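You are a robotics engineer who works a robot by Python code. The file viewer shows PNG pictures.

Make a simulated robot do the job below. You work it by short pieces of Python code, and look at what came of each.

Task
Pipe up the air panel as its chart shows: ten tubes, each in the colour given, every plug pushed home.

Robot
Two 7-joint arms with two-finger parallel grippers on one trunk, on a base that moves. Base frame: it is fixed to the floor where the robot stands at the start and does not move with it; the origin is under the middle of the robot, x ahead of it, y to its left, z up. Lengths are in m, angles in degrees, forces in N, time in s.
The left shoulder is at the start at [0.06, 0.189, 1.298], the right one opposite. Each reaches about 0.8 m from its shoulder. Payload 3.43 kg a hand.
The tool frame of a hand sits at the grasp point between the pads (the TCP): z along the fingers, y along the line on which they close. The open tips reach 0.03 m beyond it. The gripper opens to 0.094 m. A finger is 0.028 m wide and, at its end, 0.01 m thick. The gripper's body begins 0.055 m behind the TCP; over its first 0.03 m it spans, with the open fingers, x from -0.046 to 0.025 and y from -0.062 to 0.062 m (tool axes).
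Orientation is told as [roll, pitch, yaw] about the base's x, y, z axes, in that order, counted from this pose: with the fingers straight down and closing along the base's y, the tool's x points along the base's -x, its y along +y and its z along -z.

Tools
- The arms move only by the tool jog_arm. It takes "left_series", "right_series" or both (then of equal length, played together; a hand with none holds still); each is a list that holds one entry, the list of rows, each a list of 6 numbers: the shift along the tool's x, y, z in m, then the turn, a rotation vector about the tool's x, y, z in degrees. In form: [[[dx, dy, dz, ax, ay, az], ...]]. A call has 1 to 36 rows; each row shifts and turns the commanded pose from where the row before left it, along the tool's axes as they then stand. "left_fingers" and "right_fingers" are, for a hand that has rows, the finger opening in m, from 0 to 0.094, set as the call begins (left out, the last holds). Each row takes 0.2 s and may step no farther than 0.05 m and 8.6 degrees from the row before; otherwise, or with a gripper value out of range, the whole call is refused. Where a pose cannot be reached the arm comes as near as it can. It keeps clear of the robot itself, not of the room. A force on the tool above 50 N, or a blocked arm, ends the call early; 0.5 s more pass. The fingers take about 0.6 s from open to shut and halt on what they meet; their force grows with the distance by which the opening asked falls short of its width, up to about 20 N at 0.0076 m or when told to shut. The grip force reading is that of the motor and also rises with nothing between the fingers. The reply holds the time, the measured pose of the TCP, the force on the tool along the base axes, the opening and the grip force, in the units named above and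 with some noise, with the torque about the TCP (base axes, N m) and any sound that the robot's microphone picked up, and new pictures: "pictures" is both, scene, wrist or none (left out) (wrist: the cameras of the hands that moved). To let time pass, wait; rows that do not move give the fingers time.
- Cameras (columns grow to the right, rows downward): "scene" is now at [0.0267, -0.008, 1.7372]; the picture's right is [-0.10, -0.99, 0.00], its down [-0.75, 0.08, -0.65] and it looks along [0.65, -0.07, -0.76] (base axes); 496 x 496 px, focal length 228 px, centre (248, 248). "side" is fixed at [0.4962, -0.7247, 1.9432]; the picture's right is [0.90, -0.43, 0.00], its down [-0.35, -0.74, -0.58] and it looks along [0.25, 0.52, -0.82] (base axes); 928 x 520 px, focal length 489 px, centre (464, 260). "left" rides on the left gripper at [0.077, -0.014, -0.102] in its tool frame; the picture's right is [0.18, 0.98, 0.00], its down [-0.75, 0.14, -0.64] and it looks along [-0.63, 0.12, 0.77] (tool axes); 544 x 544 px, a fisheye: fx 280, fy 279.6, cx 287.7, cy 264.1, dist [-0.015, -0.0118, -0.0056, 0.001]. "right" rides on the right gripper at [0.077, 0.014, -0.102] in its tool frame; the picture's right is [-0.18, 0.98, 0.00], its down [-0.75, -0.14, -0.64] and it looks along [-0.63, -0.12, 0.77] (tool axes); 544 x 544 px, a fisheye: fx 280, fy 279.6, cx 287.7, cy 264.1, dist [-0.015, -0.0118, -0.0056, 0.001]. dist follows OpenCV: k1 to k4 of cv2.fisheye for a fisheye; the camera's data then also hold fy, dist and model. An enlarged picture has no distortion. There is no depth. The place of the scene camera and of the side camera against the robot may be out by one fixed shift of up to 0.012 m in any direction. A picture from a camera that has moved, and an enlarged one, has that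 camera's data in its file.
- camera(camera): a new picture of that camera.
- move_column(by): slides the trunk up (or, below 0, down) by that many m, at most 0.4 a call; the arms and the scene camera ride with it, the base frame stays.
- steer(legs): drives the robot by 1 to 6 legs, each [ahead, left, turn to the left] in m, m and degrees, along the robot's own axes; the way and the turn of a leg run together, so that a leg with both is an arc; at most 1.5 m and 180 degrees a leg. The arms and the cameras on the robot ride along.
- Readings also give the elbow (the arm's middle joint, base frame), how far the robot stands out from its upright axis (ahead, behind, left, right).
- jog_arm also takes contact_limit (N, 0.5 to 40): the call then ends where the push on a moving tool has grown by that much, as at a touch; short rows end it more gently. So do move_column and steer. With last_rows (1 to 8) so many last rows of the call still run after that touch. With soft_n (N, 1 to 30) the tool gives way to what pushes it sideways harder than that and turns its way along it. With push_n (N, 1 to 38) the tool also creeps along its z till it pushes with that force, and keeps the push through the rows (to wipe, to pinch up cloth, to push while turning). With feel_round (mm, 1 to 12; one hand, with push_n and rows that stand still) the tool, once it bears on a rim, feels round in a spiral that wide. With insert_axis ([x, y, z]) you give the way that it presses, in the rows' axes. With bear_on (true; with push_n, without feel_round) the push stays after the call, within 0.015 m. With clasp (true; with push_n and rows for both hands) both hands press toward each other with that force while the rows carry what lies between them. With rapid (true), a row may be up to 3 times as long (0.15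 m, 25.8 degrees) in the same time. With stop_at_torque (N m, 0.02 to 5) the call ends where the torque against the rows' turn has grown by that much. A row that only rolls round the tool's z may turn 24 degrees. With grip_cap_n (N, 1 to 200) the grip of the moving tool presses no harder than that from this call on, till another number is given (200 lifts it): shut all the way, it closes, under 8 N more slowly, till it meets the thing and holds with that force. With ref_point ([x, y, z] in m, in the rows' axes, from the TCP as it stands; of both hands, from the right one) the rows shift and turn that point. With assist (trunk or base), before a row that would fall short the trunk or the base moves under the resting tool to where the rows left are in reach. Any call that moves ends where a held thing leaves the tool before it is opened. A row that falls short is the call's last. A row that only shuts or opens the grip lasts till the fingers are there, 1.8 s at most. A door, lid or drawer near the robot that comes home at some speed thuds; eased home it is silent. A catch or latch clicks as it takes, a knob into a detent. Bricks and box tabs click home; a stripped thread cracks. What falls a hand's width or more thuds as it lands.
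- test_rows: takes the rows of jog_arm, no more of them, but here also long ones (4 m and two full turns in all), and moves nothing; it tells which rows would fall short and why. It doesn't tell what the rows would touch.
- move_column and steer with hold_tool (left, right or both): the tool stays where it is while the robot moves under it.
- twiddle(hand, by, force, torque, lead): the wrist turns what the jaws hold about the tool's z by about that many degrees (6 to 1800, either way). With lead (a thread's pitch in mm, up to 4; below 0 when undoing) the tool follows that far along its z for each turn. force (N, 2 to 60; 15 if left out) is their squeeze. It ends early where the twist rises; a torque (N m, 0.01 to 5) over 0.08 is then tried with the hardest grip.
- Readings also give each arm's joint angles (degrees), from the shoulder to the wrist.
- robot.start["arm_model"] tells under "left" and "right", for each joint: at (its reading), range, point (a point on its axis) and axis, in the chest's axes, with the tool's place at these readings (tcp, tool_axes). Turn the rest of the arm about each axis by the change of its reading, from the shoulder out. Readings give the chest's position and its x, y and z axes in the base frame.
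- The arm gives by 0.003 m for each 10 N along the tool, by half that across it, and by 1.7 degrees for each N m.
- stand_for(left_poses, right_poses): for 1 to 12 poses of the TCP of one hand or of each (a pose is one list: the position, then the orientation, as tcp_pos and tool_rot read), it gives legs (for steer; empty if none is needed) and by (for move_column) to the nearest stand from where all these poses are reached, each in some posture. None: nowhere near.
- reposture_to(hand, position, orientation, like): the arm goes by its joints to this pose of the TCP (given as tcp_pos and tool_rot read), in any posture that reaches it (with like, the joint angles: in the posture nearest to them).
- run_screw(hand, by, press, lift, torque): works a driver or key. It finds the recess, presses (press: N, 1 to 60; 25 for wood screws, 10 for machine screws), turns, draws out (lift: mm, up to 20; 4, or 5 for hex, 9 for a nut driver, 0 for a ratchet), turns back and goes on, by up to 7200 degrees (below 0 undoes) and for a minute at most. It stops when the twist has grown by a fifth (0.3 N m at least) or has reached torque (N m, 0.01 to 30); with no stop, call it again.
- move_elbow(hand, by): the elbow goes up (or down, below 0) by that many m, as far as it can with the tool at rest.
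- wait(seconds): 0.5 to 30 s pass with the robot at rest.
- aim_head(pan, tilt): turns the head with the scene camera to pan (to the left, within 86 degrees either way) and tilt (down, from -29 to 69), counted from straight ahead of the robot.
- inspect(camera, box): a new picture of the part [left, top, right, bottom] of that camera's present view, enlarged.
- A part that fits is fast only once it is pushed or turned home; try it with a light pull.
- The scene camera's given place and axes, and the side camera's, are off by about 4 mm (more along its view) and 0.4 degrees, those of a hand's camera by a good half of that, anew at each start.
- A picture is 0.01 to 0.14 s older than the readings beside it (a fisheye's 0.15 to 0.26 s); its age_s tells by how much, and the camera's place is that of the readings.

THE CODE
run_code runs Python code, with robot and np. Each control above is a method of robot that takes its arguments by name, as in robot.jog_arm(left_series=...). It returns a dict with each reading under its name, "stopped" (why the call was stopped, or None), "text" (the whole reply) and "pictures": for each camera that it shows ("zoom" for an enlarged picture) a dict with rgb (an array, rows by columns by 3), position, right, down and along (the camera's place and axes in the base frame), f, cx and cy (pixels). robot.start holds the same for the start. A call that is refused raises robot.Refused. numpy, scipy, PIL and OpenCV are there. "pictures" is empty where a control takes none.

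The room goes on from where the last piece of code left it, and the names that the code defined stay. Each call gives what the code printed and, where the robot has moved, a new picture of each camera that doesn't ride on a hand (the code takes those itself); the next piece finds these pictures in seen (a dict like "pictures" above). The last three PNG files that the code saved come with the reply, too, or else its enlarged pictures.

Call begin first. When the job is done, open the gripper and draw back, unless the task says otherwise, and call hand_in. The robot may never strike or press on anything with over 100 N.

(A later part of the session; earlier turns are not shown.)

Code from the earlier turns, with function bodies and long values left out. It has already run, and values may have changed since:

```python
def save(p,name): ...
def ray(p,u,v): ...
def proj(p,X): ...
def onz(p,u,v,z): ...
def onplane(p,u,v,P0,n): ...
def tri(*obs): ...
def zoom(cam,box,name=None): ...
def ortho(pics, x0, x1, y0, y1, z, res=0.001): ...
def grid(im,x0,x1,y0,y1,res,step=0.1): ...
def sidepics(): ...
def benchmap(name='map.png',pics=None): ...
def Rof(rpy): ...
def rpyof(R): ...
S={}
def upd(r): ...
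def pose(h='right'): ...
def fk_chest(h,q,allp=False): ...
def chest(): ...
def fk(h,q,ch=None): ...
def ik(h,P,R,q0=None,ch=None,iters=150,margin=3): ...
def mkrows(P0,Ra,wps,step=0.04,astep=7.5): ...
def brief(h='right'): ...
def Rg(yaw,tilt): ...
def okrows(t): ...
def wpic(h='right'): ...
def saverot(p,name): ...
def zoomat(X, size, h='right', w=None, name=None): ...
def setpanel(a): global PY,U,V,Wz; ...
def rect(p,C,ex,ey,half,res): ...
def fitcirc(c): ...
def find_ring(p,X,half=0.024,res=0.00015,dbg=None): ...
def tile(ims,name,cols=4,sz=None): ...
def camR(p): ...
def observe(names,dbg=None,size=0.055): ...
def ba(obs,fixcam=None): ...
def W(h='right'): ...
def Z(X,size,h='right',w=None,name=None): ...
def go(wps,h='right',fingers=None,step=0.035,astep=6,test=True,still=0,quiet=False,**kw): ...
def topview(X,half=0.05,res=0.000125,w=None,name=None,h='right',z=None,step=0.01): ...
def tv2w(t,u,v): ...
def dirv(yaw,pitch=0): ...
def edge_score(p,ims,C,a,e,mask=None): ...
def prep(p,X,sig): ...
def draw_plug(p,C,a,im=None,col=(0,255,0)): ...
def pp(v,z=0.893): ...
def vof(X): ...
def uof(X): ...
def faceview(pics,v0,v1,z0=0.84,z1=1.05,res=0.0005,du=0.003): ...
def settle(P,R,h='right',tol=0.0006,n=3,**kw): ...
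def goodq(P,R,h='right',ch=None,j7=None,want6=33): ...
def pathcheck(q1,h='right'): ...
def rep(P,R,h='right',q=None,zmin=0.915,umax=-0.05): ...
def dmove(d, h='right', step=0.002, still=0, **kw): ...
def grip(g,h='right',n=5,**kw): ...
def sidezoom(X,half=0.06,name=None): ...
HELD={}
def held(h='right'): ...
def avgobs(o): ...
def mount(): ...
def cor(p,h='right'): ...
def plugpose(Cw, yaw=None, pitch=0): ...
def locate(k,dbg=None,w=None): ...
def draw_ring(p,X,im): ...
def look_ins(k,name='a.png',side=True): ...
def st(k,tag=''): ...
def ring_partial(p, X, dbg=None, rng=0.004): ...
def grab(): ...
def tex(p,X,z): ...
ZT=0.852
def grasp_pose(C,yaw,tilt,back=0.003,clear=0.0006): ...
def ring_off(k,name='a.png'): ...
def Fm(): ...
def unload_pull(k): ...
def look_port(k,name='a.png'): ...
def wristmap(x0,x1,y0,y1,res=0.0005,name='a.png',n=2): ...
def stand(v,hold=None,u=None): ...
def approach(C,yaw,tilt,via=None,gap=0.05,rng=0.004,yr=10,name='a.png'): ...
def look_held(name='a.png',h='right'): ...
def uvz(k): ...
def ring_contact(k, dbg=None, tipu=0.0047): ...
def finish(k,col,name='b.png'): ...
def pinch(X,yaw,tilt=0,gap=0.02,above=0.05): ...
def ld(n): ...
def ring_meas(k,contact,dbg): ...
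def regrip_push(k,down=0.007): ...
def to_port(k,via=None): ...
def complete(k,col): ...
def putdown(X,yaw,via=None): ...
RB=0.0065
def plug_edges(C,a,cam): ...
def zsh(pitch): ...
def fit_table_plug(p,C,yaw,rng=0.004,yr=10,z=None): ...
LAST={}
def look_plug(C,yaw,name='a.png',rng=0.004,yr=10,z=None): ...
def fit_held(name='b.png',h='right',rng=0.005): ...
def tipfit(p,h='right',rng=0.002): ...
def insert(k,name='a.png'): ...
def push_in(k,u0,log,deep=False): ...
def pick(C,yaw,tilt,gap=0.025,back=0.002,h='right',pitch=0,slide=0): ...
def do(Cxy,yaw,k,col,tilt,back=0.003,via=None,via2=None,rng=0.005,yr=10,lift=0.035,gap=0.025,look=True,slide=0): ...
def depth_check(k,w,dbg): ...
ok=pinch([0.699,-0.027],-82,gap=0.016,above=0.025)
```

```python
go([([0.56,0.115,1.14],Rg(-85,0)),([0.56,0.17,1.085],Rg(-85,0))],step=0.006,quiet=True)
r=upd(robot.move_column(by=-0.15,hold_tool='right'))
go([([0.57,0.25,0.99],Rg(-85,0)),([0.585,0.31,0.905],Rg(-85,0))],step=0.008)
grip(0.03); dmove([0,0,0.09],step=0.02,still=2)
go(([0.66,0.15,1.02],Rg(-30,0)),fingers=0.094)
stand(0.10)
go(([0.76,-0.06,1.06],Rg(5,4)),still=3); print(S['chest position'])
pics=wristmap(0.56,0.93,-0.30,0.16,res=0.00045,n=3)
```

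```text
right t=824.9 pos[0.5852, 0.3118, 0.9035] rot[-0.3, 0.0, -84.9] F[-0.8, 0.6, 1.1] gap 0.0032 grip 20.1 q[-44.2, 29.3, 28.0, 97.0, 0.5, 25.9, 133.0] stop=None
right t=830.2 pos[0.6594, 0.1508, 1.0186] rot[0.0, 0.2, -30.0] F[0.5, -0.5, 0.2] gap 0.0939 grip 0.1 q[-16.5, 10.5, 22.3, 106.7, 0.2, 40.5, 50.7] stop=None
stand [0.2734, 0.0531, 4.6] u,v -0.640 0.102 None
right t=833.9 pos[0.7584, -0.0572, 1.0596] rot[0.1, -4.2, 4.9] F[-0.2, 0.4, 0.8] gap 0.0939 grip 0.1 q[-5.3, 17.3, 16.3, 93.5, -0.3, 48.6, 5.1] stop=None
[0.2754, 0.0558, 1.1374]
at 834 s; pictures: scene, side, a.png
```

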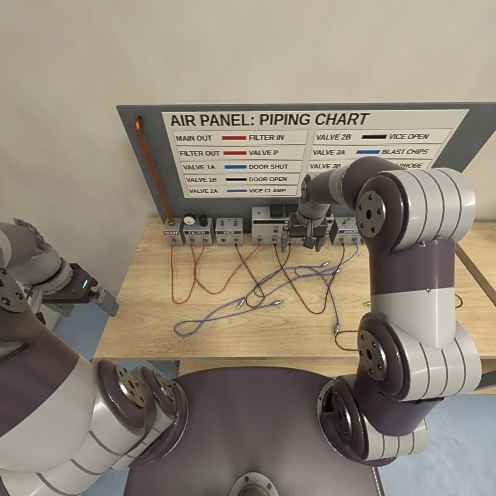

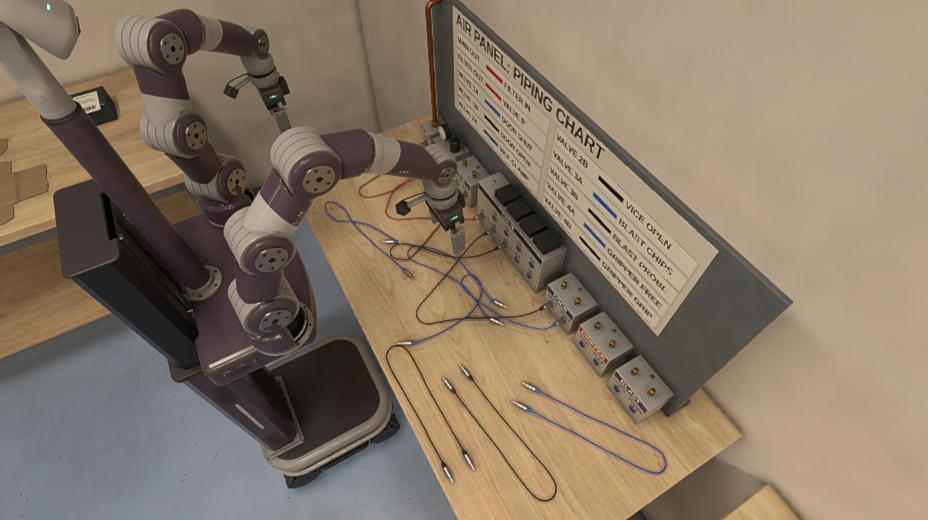

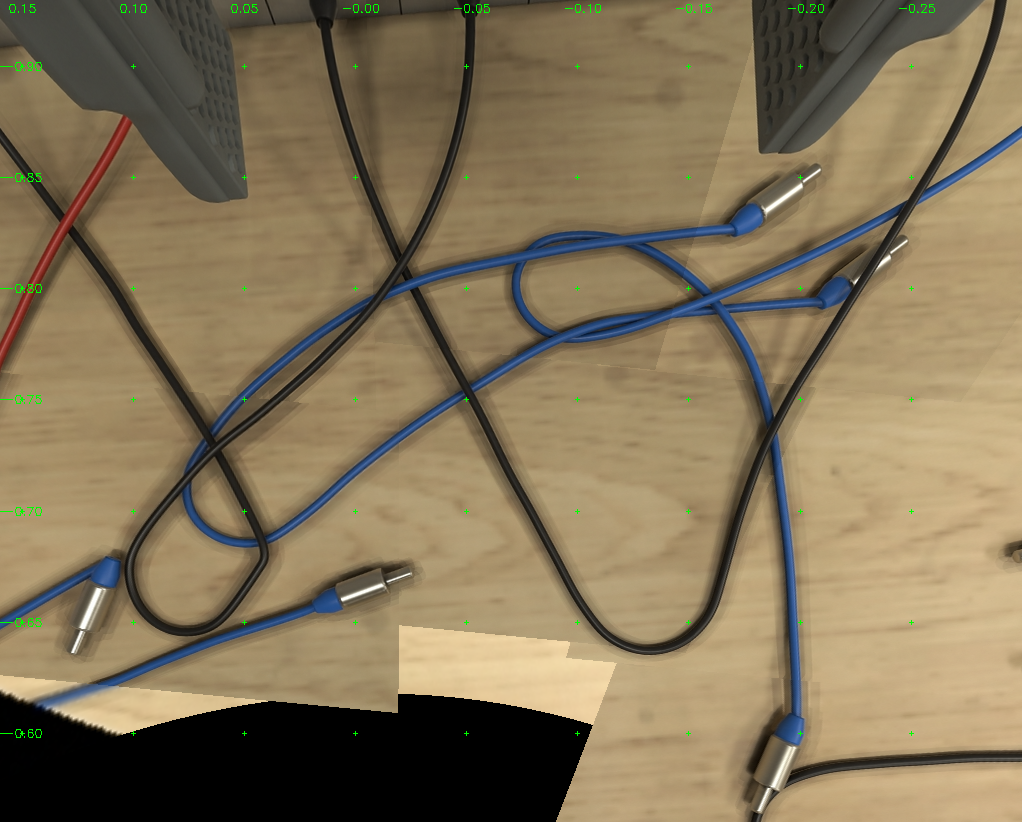

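```python
go(([0.73,-0.02,0.98],Rg(-53,0)),quiet=True)
ok=pinch([0.7245,-0.007],-53,gap=0.02,above=0.03)
if ok:
    go([([0.725,-0.005,0.94],Rg(-53,0)),([0.72,0.0,1.02],Rg(-53,0))],step=0.008,quiet=True)
    r=upd(robot.move_column(by=0.06)); r=upd(robot.wait(seconds=0.5)); print(brief())
    zoom('side',[340,170,600,360],'a.png')
```

```text
touch dz 0.3 True
gap 0.0031
right t=848.8 pos[0.7206, -0.001, 1.0801] rot[0.2, 0.3, -53.1] F[-0.1, -0.7, -0.1] gap 0.0031 grip 20.2 q[-14.2, 18.1, 20.1, 96.5, 0.4, 45.1, 71.5] stop=None
at 849 s; pictures: scene, side, a.png
```

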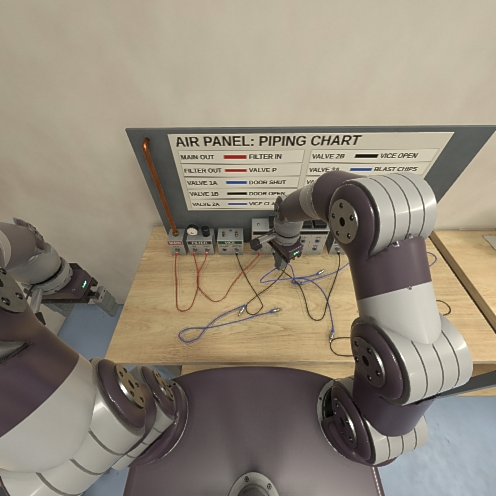

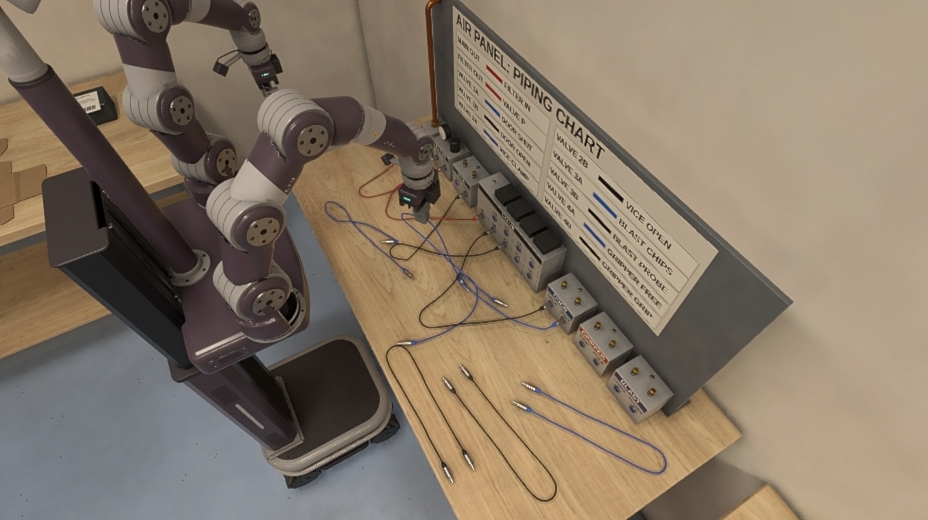

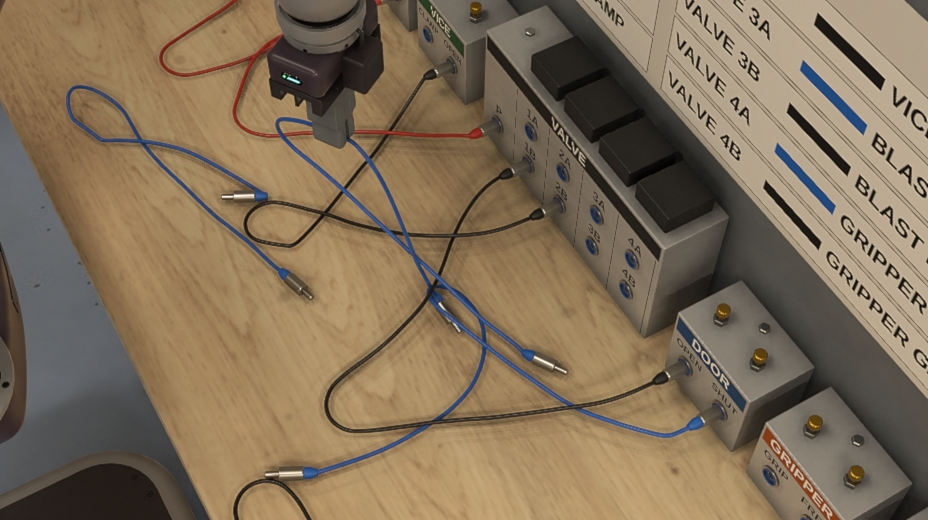

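```python
go(([0.74,-0.03,1.09],Rg(-53,4)),step=0.006,quiet=True)
for i in range(2): r=upd(robot.move_column(by=0.05))
r=upd(robot.wait(seconds=1.0)); print(brief())
zoom('side',[340,150,600,360],'a.png')
```

```text
right t=854.2 pos[0.7402, -0.0296, 1.1896] rot[0.0, -4.1, -53.1] F[0.1, -0.1, -0.9] gap 0.0031 grip 20.6 q[-11.5, 18.1, 19.5, 94.6, -5.2, 46.4, 72.7] stop=None
at 854 s; pictures: scene, side, a.png
```

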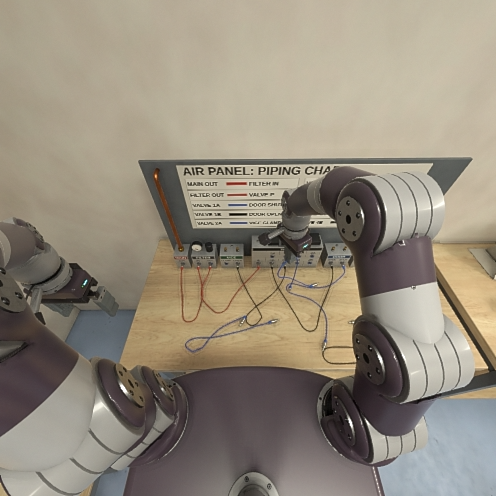

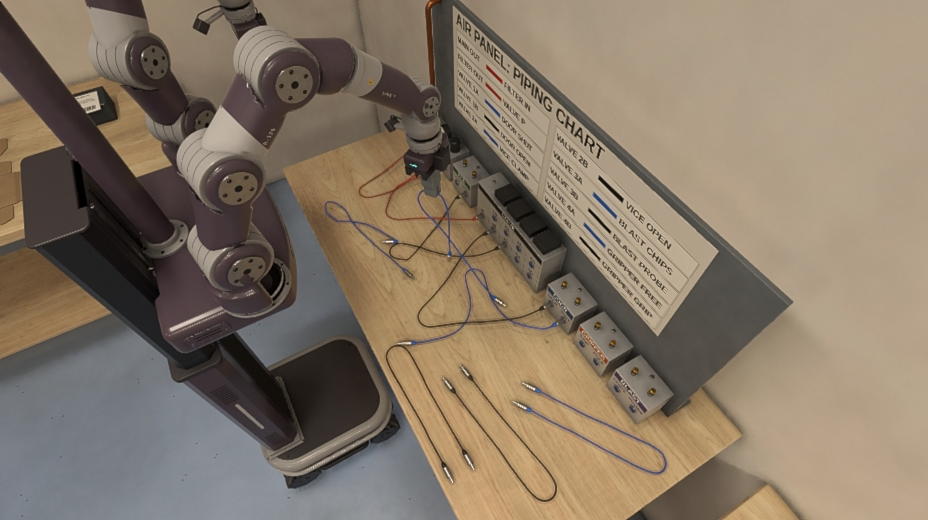

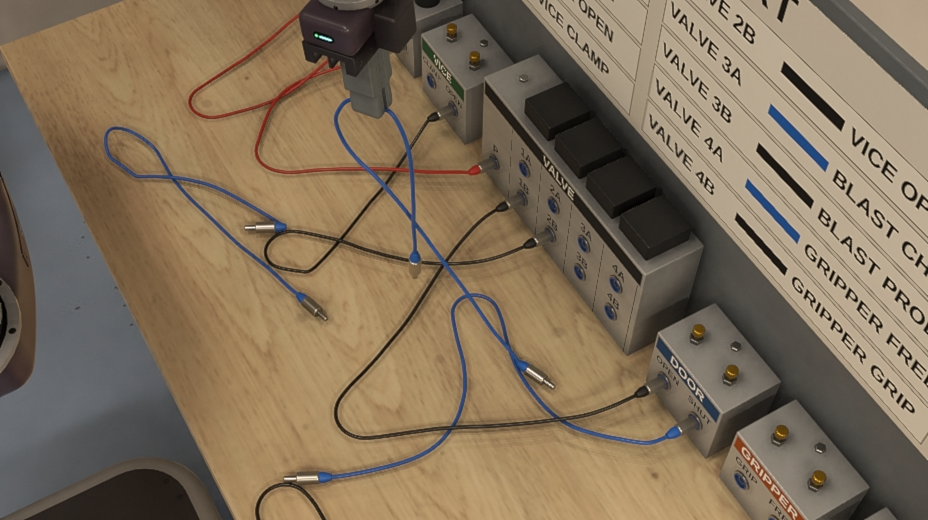

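```python
r=upd(robot.move_column(by=0.08))
go([([0.74,-0.07,1.30],Rg(-75,4)),([0.72,-0.10,1.30],Rg(-85,3))],step=0.005); upd(robot.wait(seconds=8))
zs=zoom('side',[380,150,600,360],'a.png')
w=W(); saverot(Z([0.73,-0.1,0.88],0.25,w=w),'b.png')
```

```text
right t=863.8 pos[0.7214, -0.1002, 1.3009] rot[-0.4, -3.2, -85.0] F[-0.3, -0.6, -0.1] gap 0.0031 grip 20.3 q[-1.4, 12.2, 18.2, 99.0, -4.1, 51.0, 93.5] stop=None
at 872 s; pictures: scene, side, a.png, b.png
```

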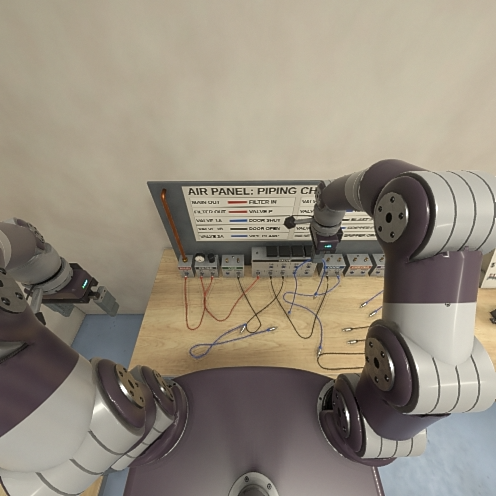

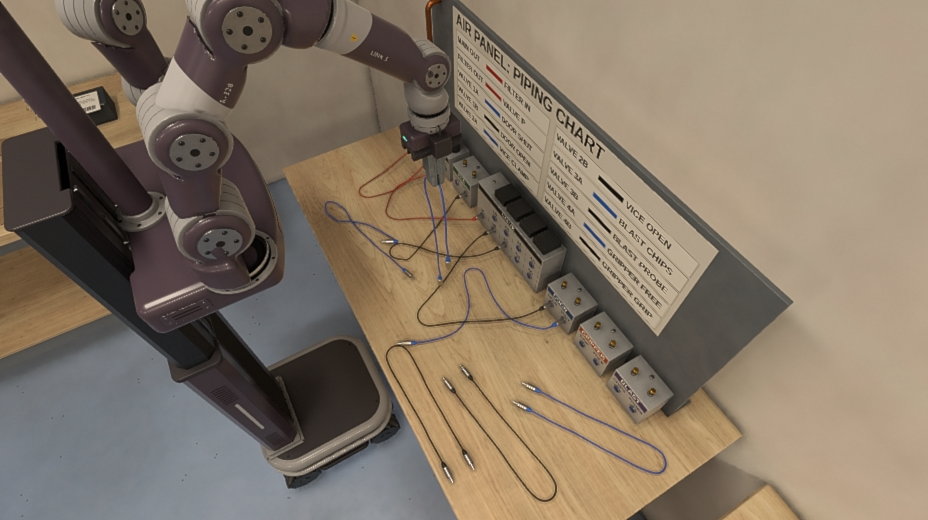

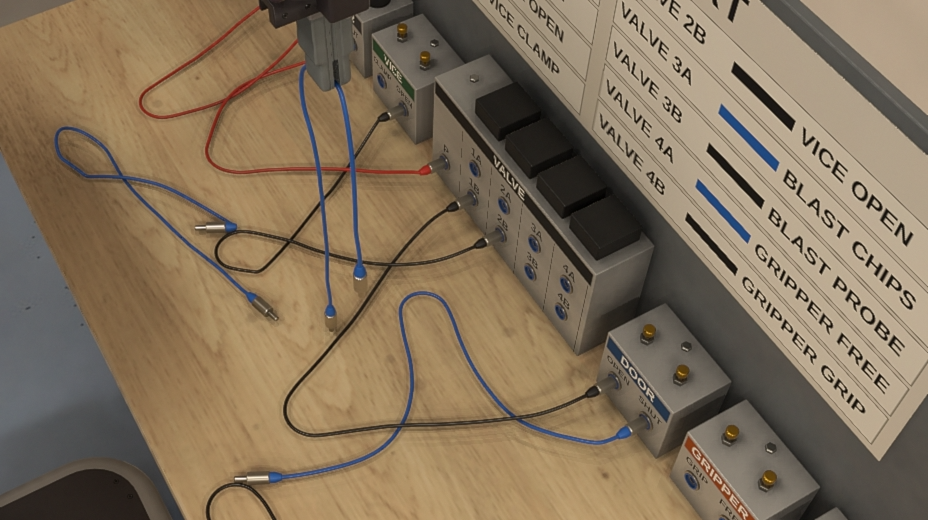

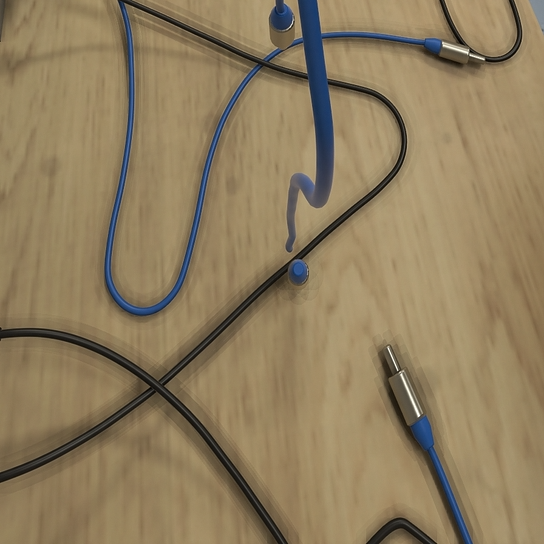

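```python
go([([0.71,-0.165,1.30],Rg(-85,3)),([0.71,-0.165,1.28],Rg(-85,3)),([0.712,-0.13,1.24],Rg(-85,3))],step=0.003,quiet=True)
go([([0.725,0.0,1.19],Rg(-85,3)),([0.73,0.02,1.165],Rg(-85,3))],step=0.005,quiet=True)
r=upd(robot.move_column(by=-0.14,hold_tool='right'))
go([([0.73,0.04,1.13],Rg(-85,3)),([0.735,0.10,1.07],Rg(-85,3))],step=0.005,quiet=True)
r=upd(robot.move_column(by=-0.10,hold_tool='right')); stand(0.2,hold='right')
go([([0.74,0.17,0.99],Rg(-85,2)),([0.745,0.21,0.93],Rg(-85,0))],step=0.008)
zs=zoom('side',[340,150,600,360],'a.png')
```

```text
stand [0.2681, 0.1517, 4.6] u,v -0.640 0.201 None
right t=912.2 pos[0.7443, 0.2108, 0.9305] rot[0.2, 0.0, -84.9] F[0.0, 0.0, -0.1] gap 0.0031 grip 20.0 q[-26.4, 46.7, 19.1, 76.1, 0.0, 37.9, 115.8] stop=None
at 912 s; pictures: scene, side, a.png
```

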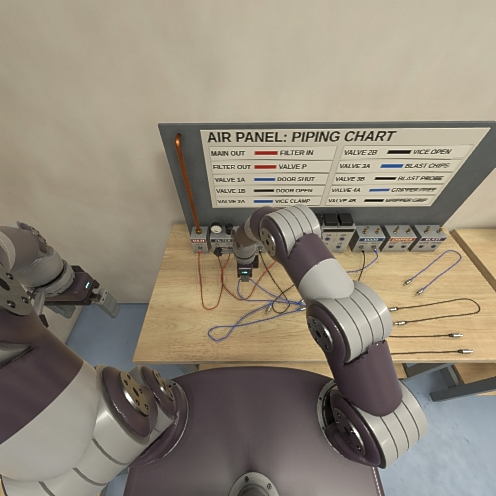

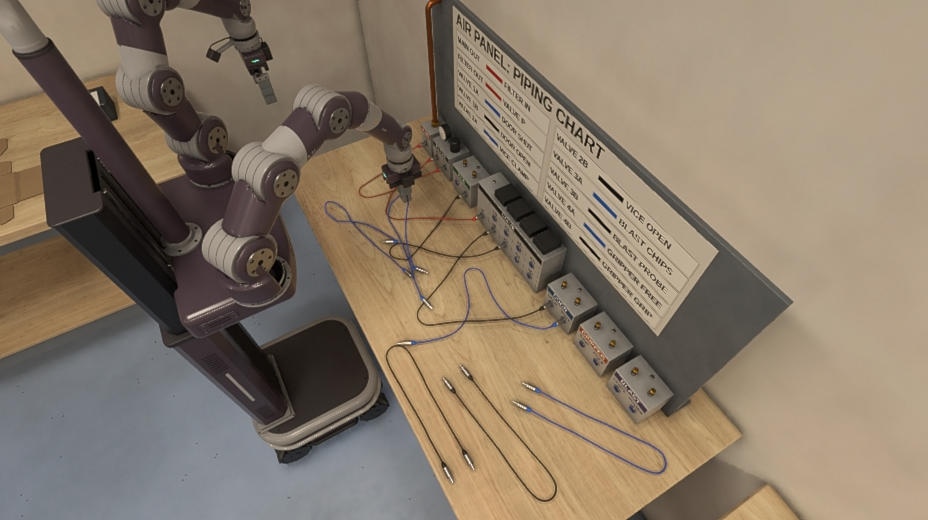

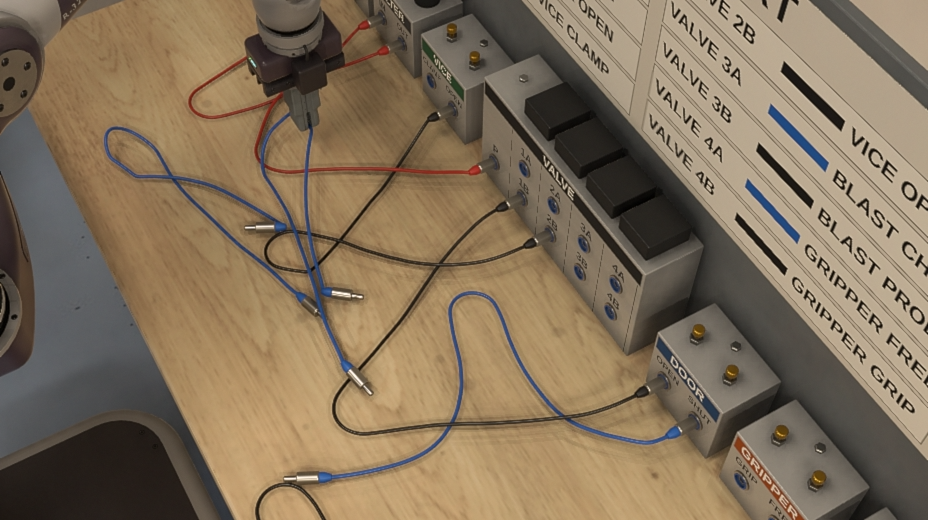

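```python
dmove([0,0,-0.02],step=0.005); grip(0.03); dmove([0,0,0.09],step=0.02)
go([([0.73,0.08,1.0],Rg(-40,0)),([0.73,-0.05,0.99],Rg(0,0))],fingers=0.094,still=3)
r=upd(robot.move_column(by=-0.02,hold_tool='right')); upd(robot.wait(seconds=0.5))
pics=wristmap(0.60,0.80,-0.18,0.14,res=0.00035,n=2)
```

```text
right t=920.3 pos[0.7296, -0.0507, 0.9913] rot[-0.3, 0.2, -0.2] F[-0.4, 0.0, 0.3] gap 0.0938 grip 0.2 q[7.5, 25.2, 24.8, 96.5, -0.3, 33.8, -2.5] stop=None
at 922 s; pictures: scene, side, a.png
```

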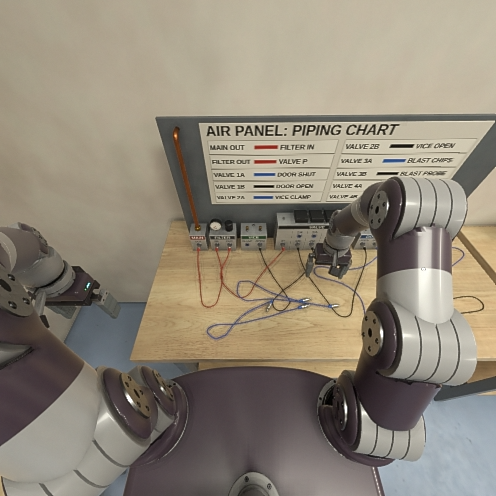

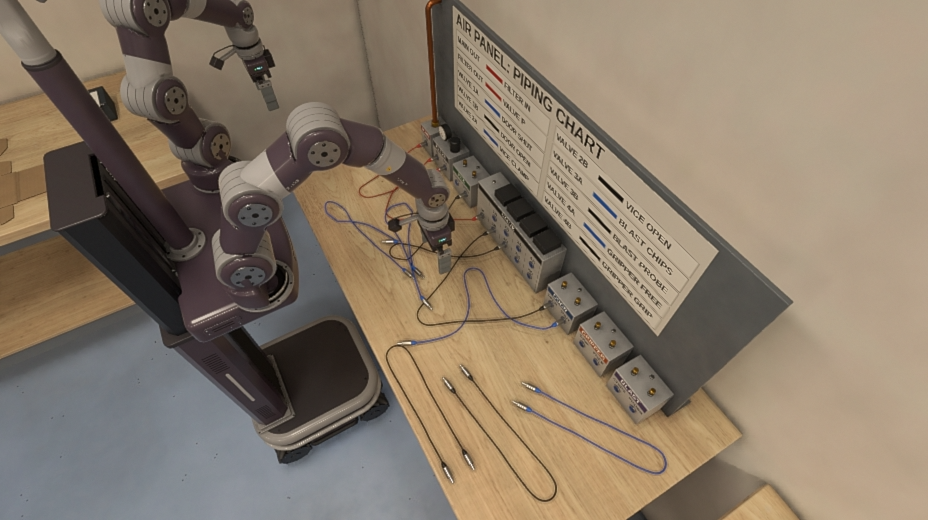

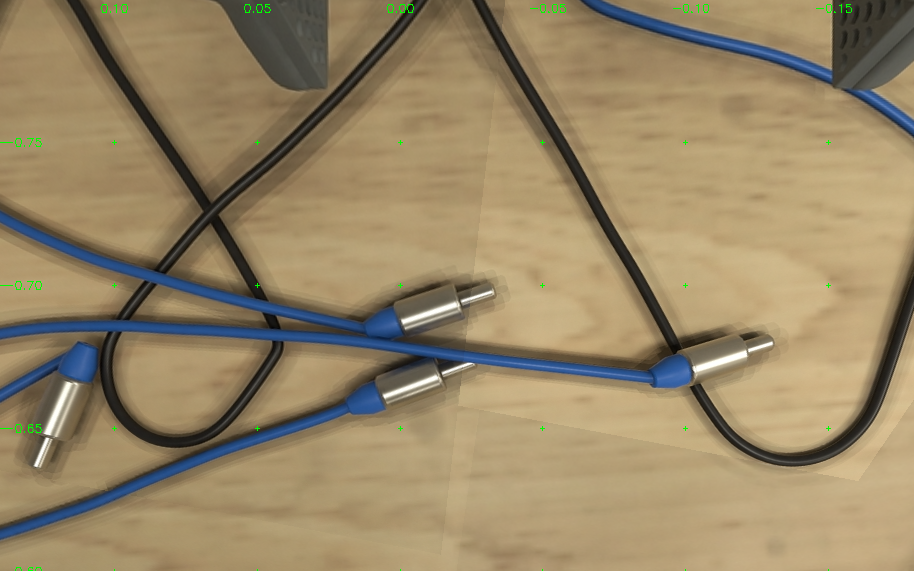

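```python
stand(0.12,hold='right')
C,yaw=approach([0.677,-0.12],-73,10)
```

```text
stand [0.2712, 0.0724, 4.3] u,v -0.639 0.121 None
right t=927.7 pos[0.6693, -0.099, 0.9178] rot[0.0, -9.9, -72.9] F[0.5, 0.5, 0.1] gap 0.0499 grip 0.1 q[-3.5, 16.2, 44.0, 102.0, -31.8, 18.8, 111.2] stop=None
plug [ 0.6752 -0.117   0.8585] yaw -74.8 pitch -11.5 score 0.69 moved [-1.8  3.   0. ]
at 928 s; pictures: scene, side, a.png
```

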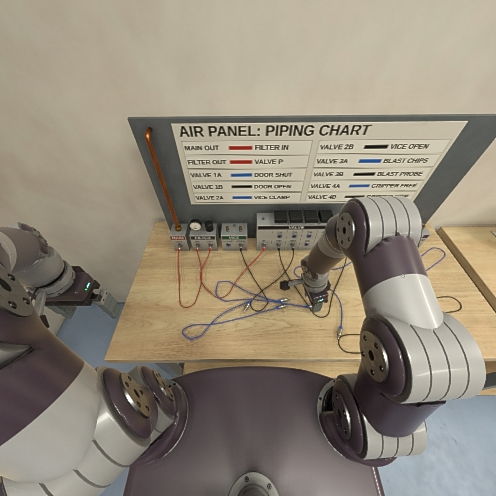

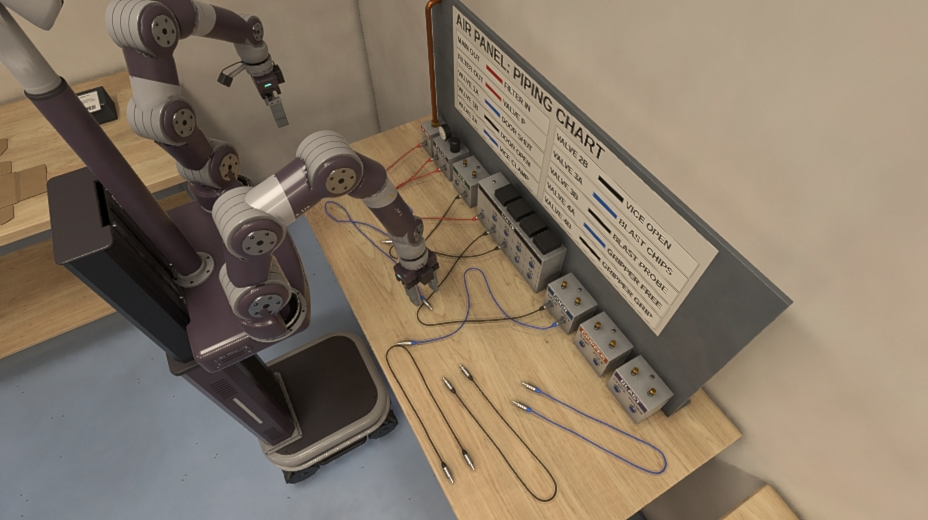

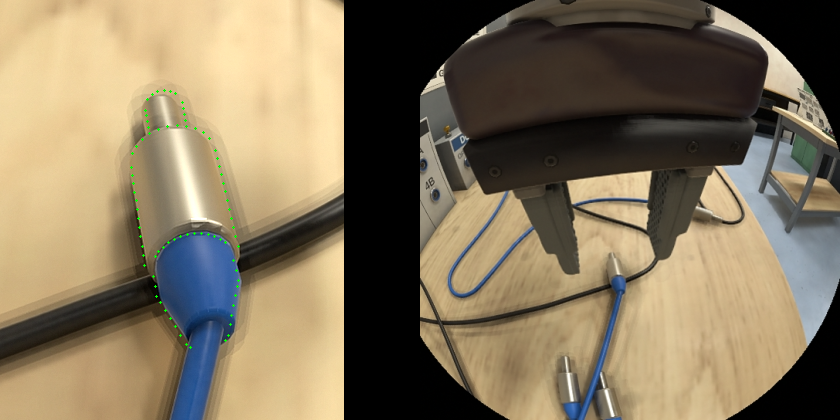

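```python
def pick(C,yaw,tilt,gap=0.025,back=0.002,h='right',pitch=0,slide=0,up=0):
    th=tilt+pitch; P,R=grasp_pose(C,yaw,th,back); off=dirv(yaw)*slide; P[2]+=up
    go((P+off+[0,0,0.018],R),h,fingers=gap,quiet=True,step=0.01,still=1)
    go((P+off+[0,0,0.007],R),h,quiet=True,step=0.004,contact_limit=3)
    if S['stopped']: print('EARLY TOUCH',brief(h)); return False
    r=dmove([0,0,-0.012],h,step=0.0008,contact_limit=2.0); dz=(pose(h)[0][2]-P[2])*1000; print('touch',bool(S['stopped']),'dz vs plan %.1f'%dz,'xy err',np.round((pose(h)[0]-P-off)[:2]*1e3,1))
    if dz>2.0: print('HIGH TOUCH'); return False
    if slide:
        dmove([0,0,0.001],h); dmove(-off,h,step=0.002); dmove([0,0,-0.004],h,step=0.0008,contact_limit=2.0)
    dmove([0,0,0.0003+(0.0005 if up else 0)],h,still=1)
    Pg,Rg_=pose(h); z=Pg[2]; Pg=(Pg+P)/2; Pg[2]=P[2]-0.0005 if not up else z; grip(0.0,h); print('grip',S[h+'_finger_gap'],S[h+'_grip_force'])
    Cl=R.T@(np.array([C[0],C[1],zsh(pitch)])-Pg); Cl[1]=0.0003
    al=R.T@dirv(yaw,pitch); al[1]=0; al/=np.linalg.norm(al)
    HELD.clear(); HELD.update(C=Cl,a=al,tilt=tilt); return 0.0095<S[h+'_finger_gap']<0.0135
ok=pick(C,yaw,16,back=0.003,pitch=-12,up=0.004); print(ok)
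if ok:
    dmove(Wz*0.04,step=0.01,still=3); fit_held('c.png'); saverot(W(),'a.png')
```

```text
touch True dz vs plan -1.7 xy err [-0.7  1.7]
grip 0.0114 20.0
True
held: shift -0.0 mm pitch -0.5 score 0.69 tilt 16.5; shoulder ahead of finger corner 3.7, of box -1.7
at 936 s; pictures: scene, side, c.png, a.png
```

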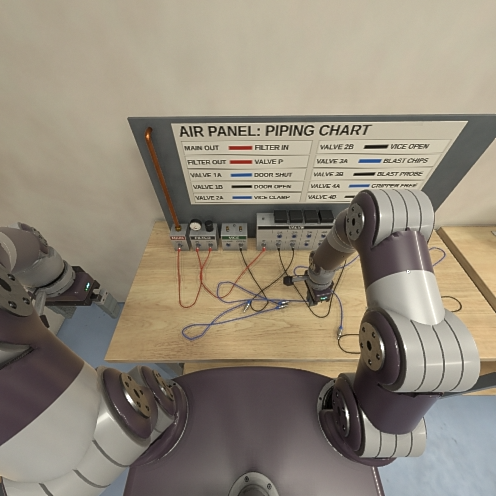

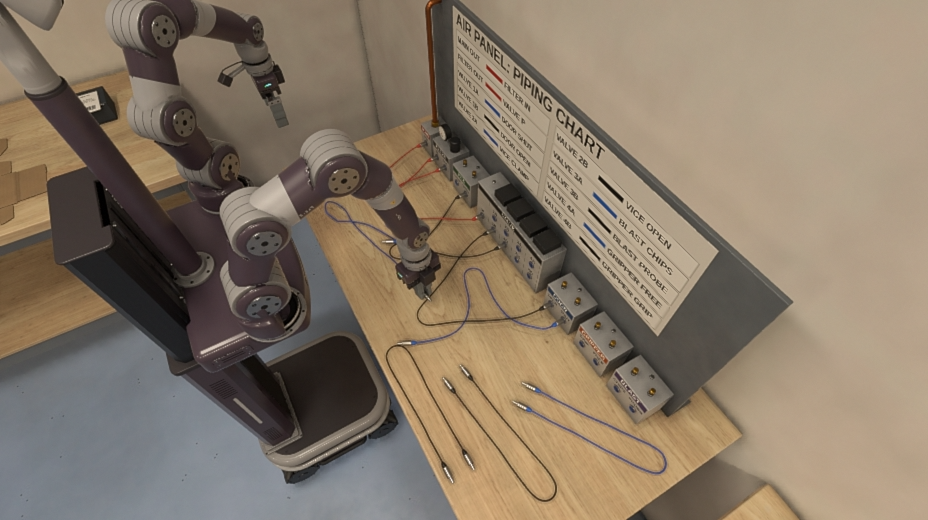

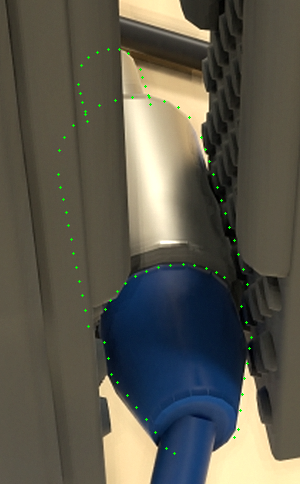

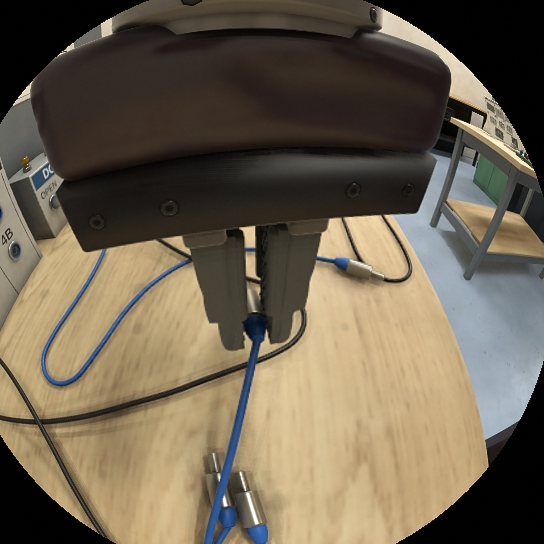

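```python
to_port('2A',[plugpose([0.72,-0.10,0.96],-55),plugpose([0.80,-0.07,0.965],-20),plugpose([0.86,-0.053,0.95],5)]); complete('2A','blue')
```

```text
right t=940.6 pos[0.8818, -0.0512, 0.9619] rot[-0.3, -16.4, 5.2] F[0.1, -0.3, 0.4] gap 0.0114 grip 19.9 q[-2.0, 45.8, 12.1, 78.7, -1.4, 26.9, 2.4] stop=None
   standoff needed v,z -1.5 0.2 (ring score 34, ring-map -0.7 -0.2, tip dz [-0.1  0.2])
touch uvz [-10.    0.1   0.2]
-8.8:[-1, 2, 1] -7.8:[-4, 0, 2] -6.0:[-3, -1, 2] -4.9:[-6, -1, 2] -4.0:[-8, -1, 2] -3.6:[-11, 0, 3] 0.5:[-10, 0, 2] snap snap
m seat uvz [0.5 0.7 0.4] F [-10.   -0.2   0.4] M [-0.01, 0.21, 0.01] gap 0.0114 [] 
m pull uvz [ 1.3 -0.2  1.8] F [ 5.5 -0.5  1.3] M [-0.01, -0.14, -0.02] gap 0.0114 [] 
DONE {'DOPEN': 'black', '1B': 'black', '2B': 'black', 'VOPEN': 'black', 'FOUT': 'red', 'MAIN': 'red', 'P': 'red', 'FIN': 'red', 'SHUT': 'blue', '2A': 'blue'}
at 962 s; pictures: scene, side, a.png, b.png
```

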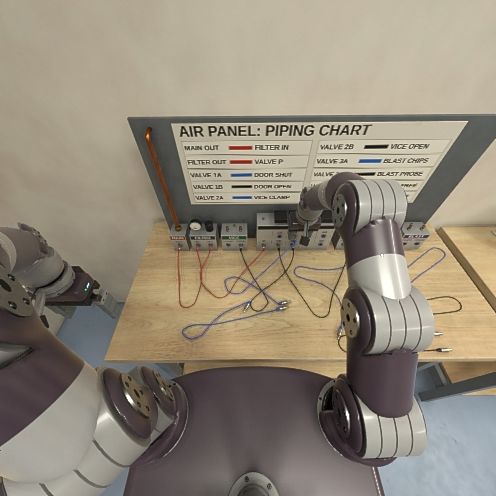

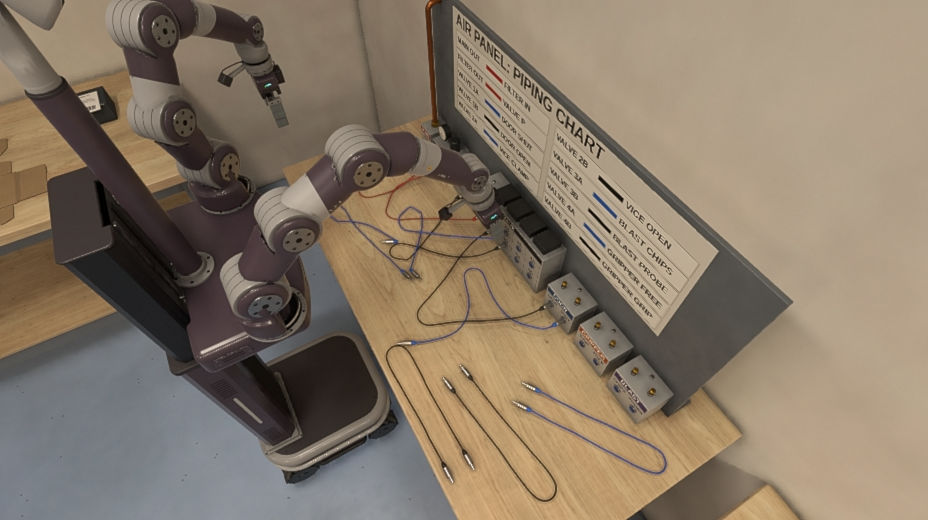

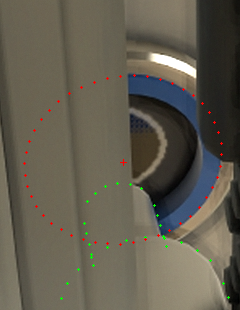

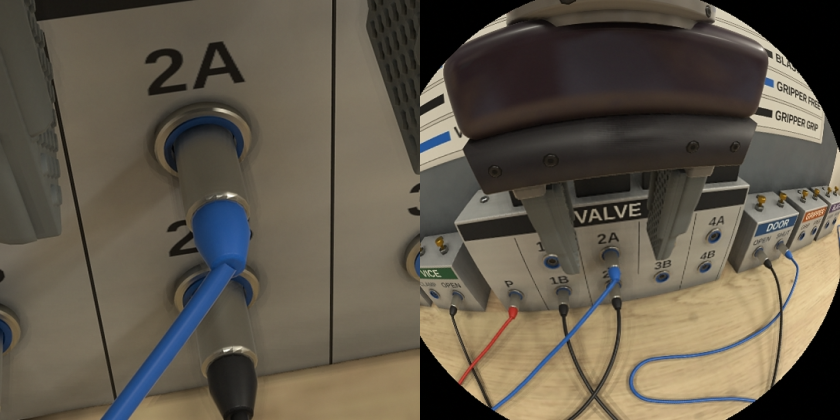

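```python
go([([0.82,-0.05,1.03],Rg(0,10)),([0.72,0.04,0.99],Rg(-10,0))],fingers=0.094,still=3)
pics=wristmap(0.60,0.82,-0.08,0.24,res=0.00035,n=2)
```

```text
right t=963.8 pos[0.7179, 0.0406, 0.9876] rot[0.2, 0.0, -9.9] F[-0.7, -0.2, -0.6] gap 0.0938 grip 0.1 q[-17.3, 28.1, 17.3, 98.8, 0.3, 35.6, 31.5] stop=None
at 964 s; pictures: scene, side, a.png
```

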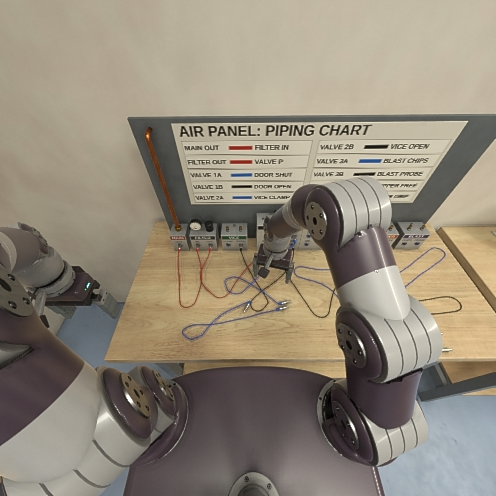

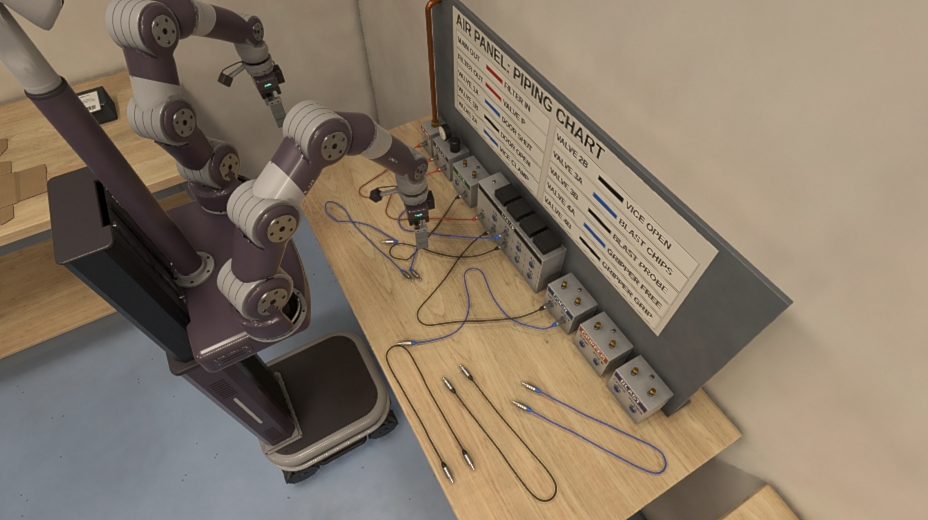

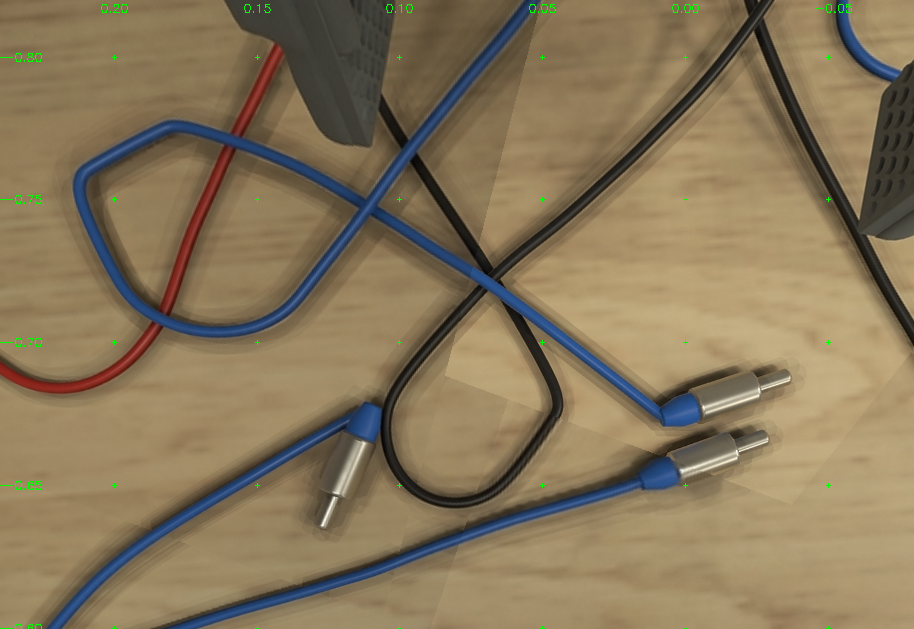

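```python
go(([0.69,-0.035,0.935],Rg(-73,0)),fingers=0.06,still=3)
C,yaw=look_plug(np.array([0.685,-0.0245,ZT+RB]),-73)
def stem_move(C,yaw,X,yaw2,via=None,ahead=0.0168):
    if not pinch(C+dirv(yaw)*ahead,yaw,gap=0.016,above=0.02): return False
    P,R=pose(); T=np.array([X[0],X[1],P[2]])+dirv(yaw2)*ahead
    go([(P+[0,0,0.014],R)]+(via or [])+[(T+[0,0,0.012],Rg(yaw2,0))],step=0.008,quiet=True)
    dmove([0,0,-0.015],step=0.001,contact_limit=2); grip(0.018,n=4); dmove([0,0,0.045],step=0.015); grip(0.06,n=4); return True
if LAST['sc']>0.6 and stem_move(C,yaw,[0.742,-0.022],-55):
    C,yaw=approach([0.742,-0.022],-55,13,rng=0.006,yr=13.4,name='b.png')
```

```text
right t=966.7 pos[0.6903, -0.0342, 0.9354] rot[-0.2, 0.1, -73.2] F[-0.1, 0.0, 0.5] gap 0.0597 grip 0.0 q[-7.9, 27.0, 24.8, 106.3, 0.0, 22.0, 85.6] stop=None
plug [ 0.6854 -0.0232  0.8585] yaw -69.6 pitch -4.6 score 0.79 moved [0.4 1.3 0. ]
touch dz 0.2 True
gap 0.0048
right t=983.7 pos[0.727, -0.0022, 0.9166] rot[0.1, -12.8, -55.0] F[-0.3, 0.1, 1.0] gap 0.0502 grip 0.1 q[-17.6, 32.0, 28.2, 95.5, -31.2, 24.5, 105.6] stop=None
plug [ 0.739  -0.0208  0.8585] yaw -53.2 pitch -0.9 score 0.78 moved [-3.   1.2  0. ]
at 984 s; pictures: scene, side, a.png, b.png
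```

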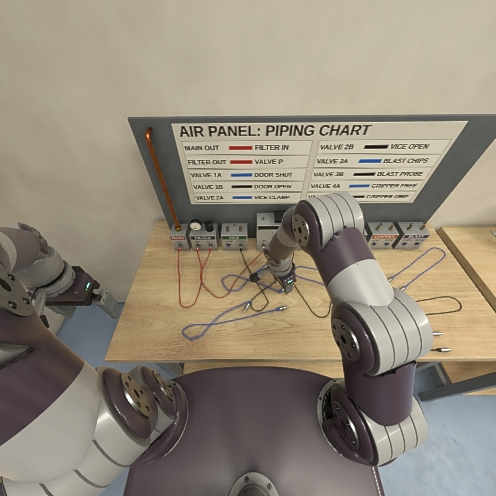

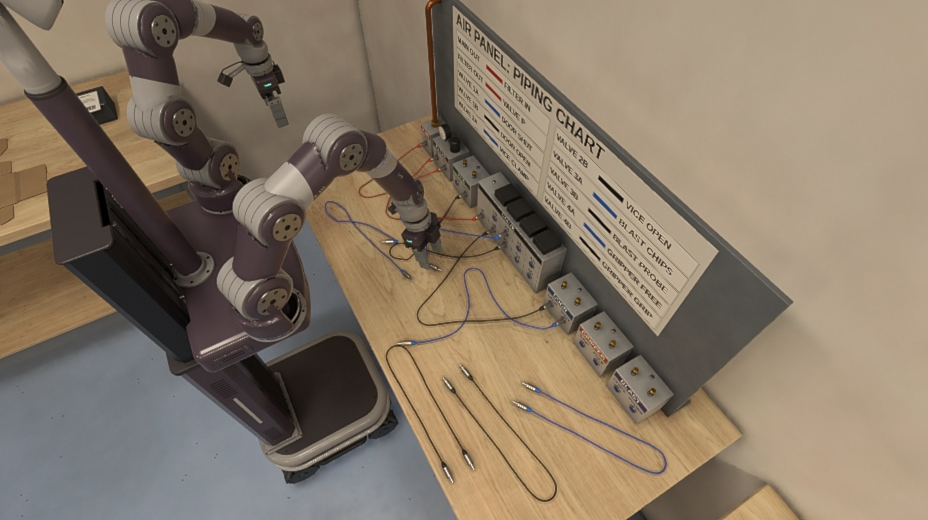

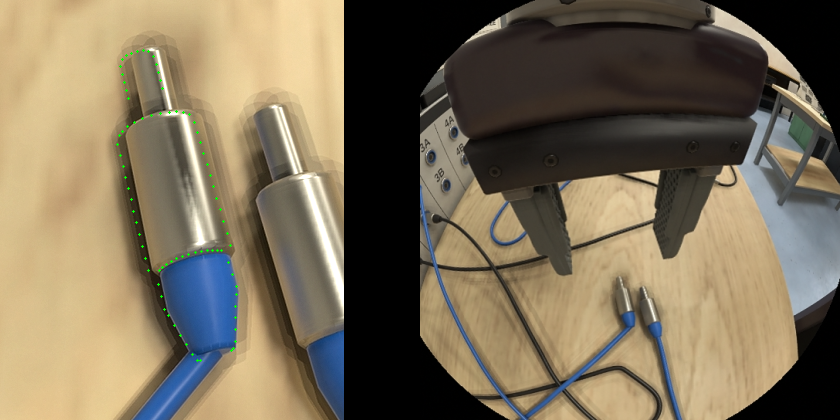

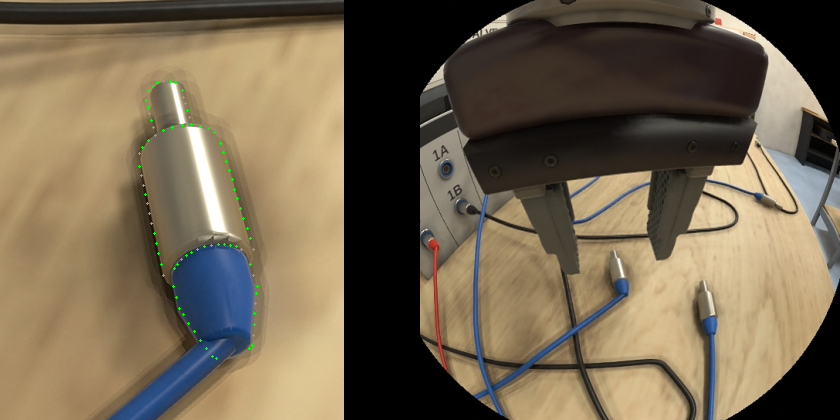

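```python
ok=pick(C,yaw,13,gap=0.023,back=0.003); print(ok)
if ok:
    dmove(Wz*0.04,step=0.01,still=3); fit_held('c.png')
    go([plugpose([0.69,0.03,0.95],-40)],step=0.015,quiet=True)
    stand(0.28,hold='right')
    to_port('CLAMP',[plugpose([0.66,0.13,0.96],-15),plugpose([0.71,0.23,0.95],5),plugpose([0.80,0.235,0.93],5)]); complete('CLAMP','blue')
```

```text
touch True dz vs plan -0.7 xy err [-0.2  1.4]
grip 0.0119 19.9
True
held: shift 2.8 mm pitch 0.5 score 0.60 tilt 12.5; shoulder ahead of finger corner 6.4, of box -5.6
stand [0.2569, 0.2312, 4.4] u,v -0.640 0.280 None
right t=1004.5 pos[0.8593, 0.2104, 0.9175] rot[0.1, -12.5, 4.9] F[0.0, 0.0, 0.9] gap 0.0119 grip 19.4 q[-13.9, 59.0, 4.1, 73.0, -5.3, 31.7, 17.6] stop=None
   standoff needed v,z 0.7 -0.3 (ring score 39, ring-map 0.4 1.0, tip dz [-0.2  0.1])
touch uvz [-9.  0.  1.]
-7.3:[-2, 0, 0] -5.7:[-4, 0, 0] -4.3:[-3, -1, 0] -2.3:[-6, 0, 1] -1.9:[-8, -1, 1] -2.3:[-11, -1, 1] -1.2:[-13, -1, 2] 1.3:[-10, -1, 1] snap snap
m seat uvz [ 4.2 -0.5  0.2] F [-11.   -1.2   1. ] M [-0.06, 0.2, 0.0] gap 0.0119 [] 
m pull uvz [ 4.3 -0.5  0.1] F [ 5.3  1.2 -2.9] M [0.03, -0.05, 0.02] gap 0.0119 [] 
DONE {'DOPEN': 'black', '1B': 'black', '2B': 'black', 'VOPEN': 'black', 'FOUT': 'red', 'MAIN': 'red', 'P': 'red', 'FIN': 'red', 'SHUT': 'blue', '2A': 'blue', 'CLAMP': 'blue'}
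at 1027 s; pictures: scene, side, c.png, a.png, b.png
```

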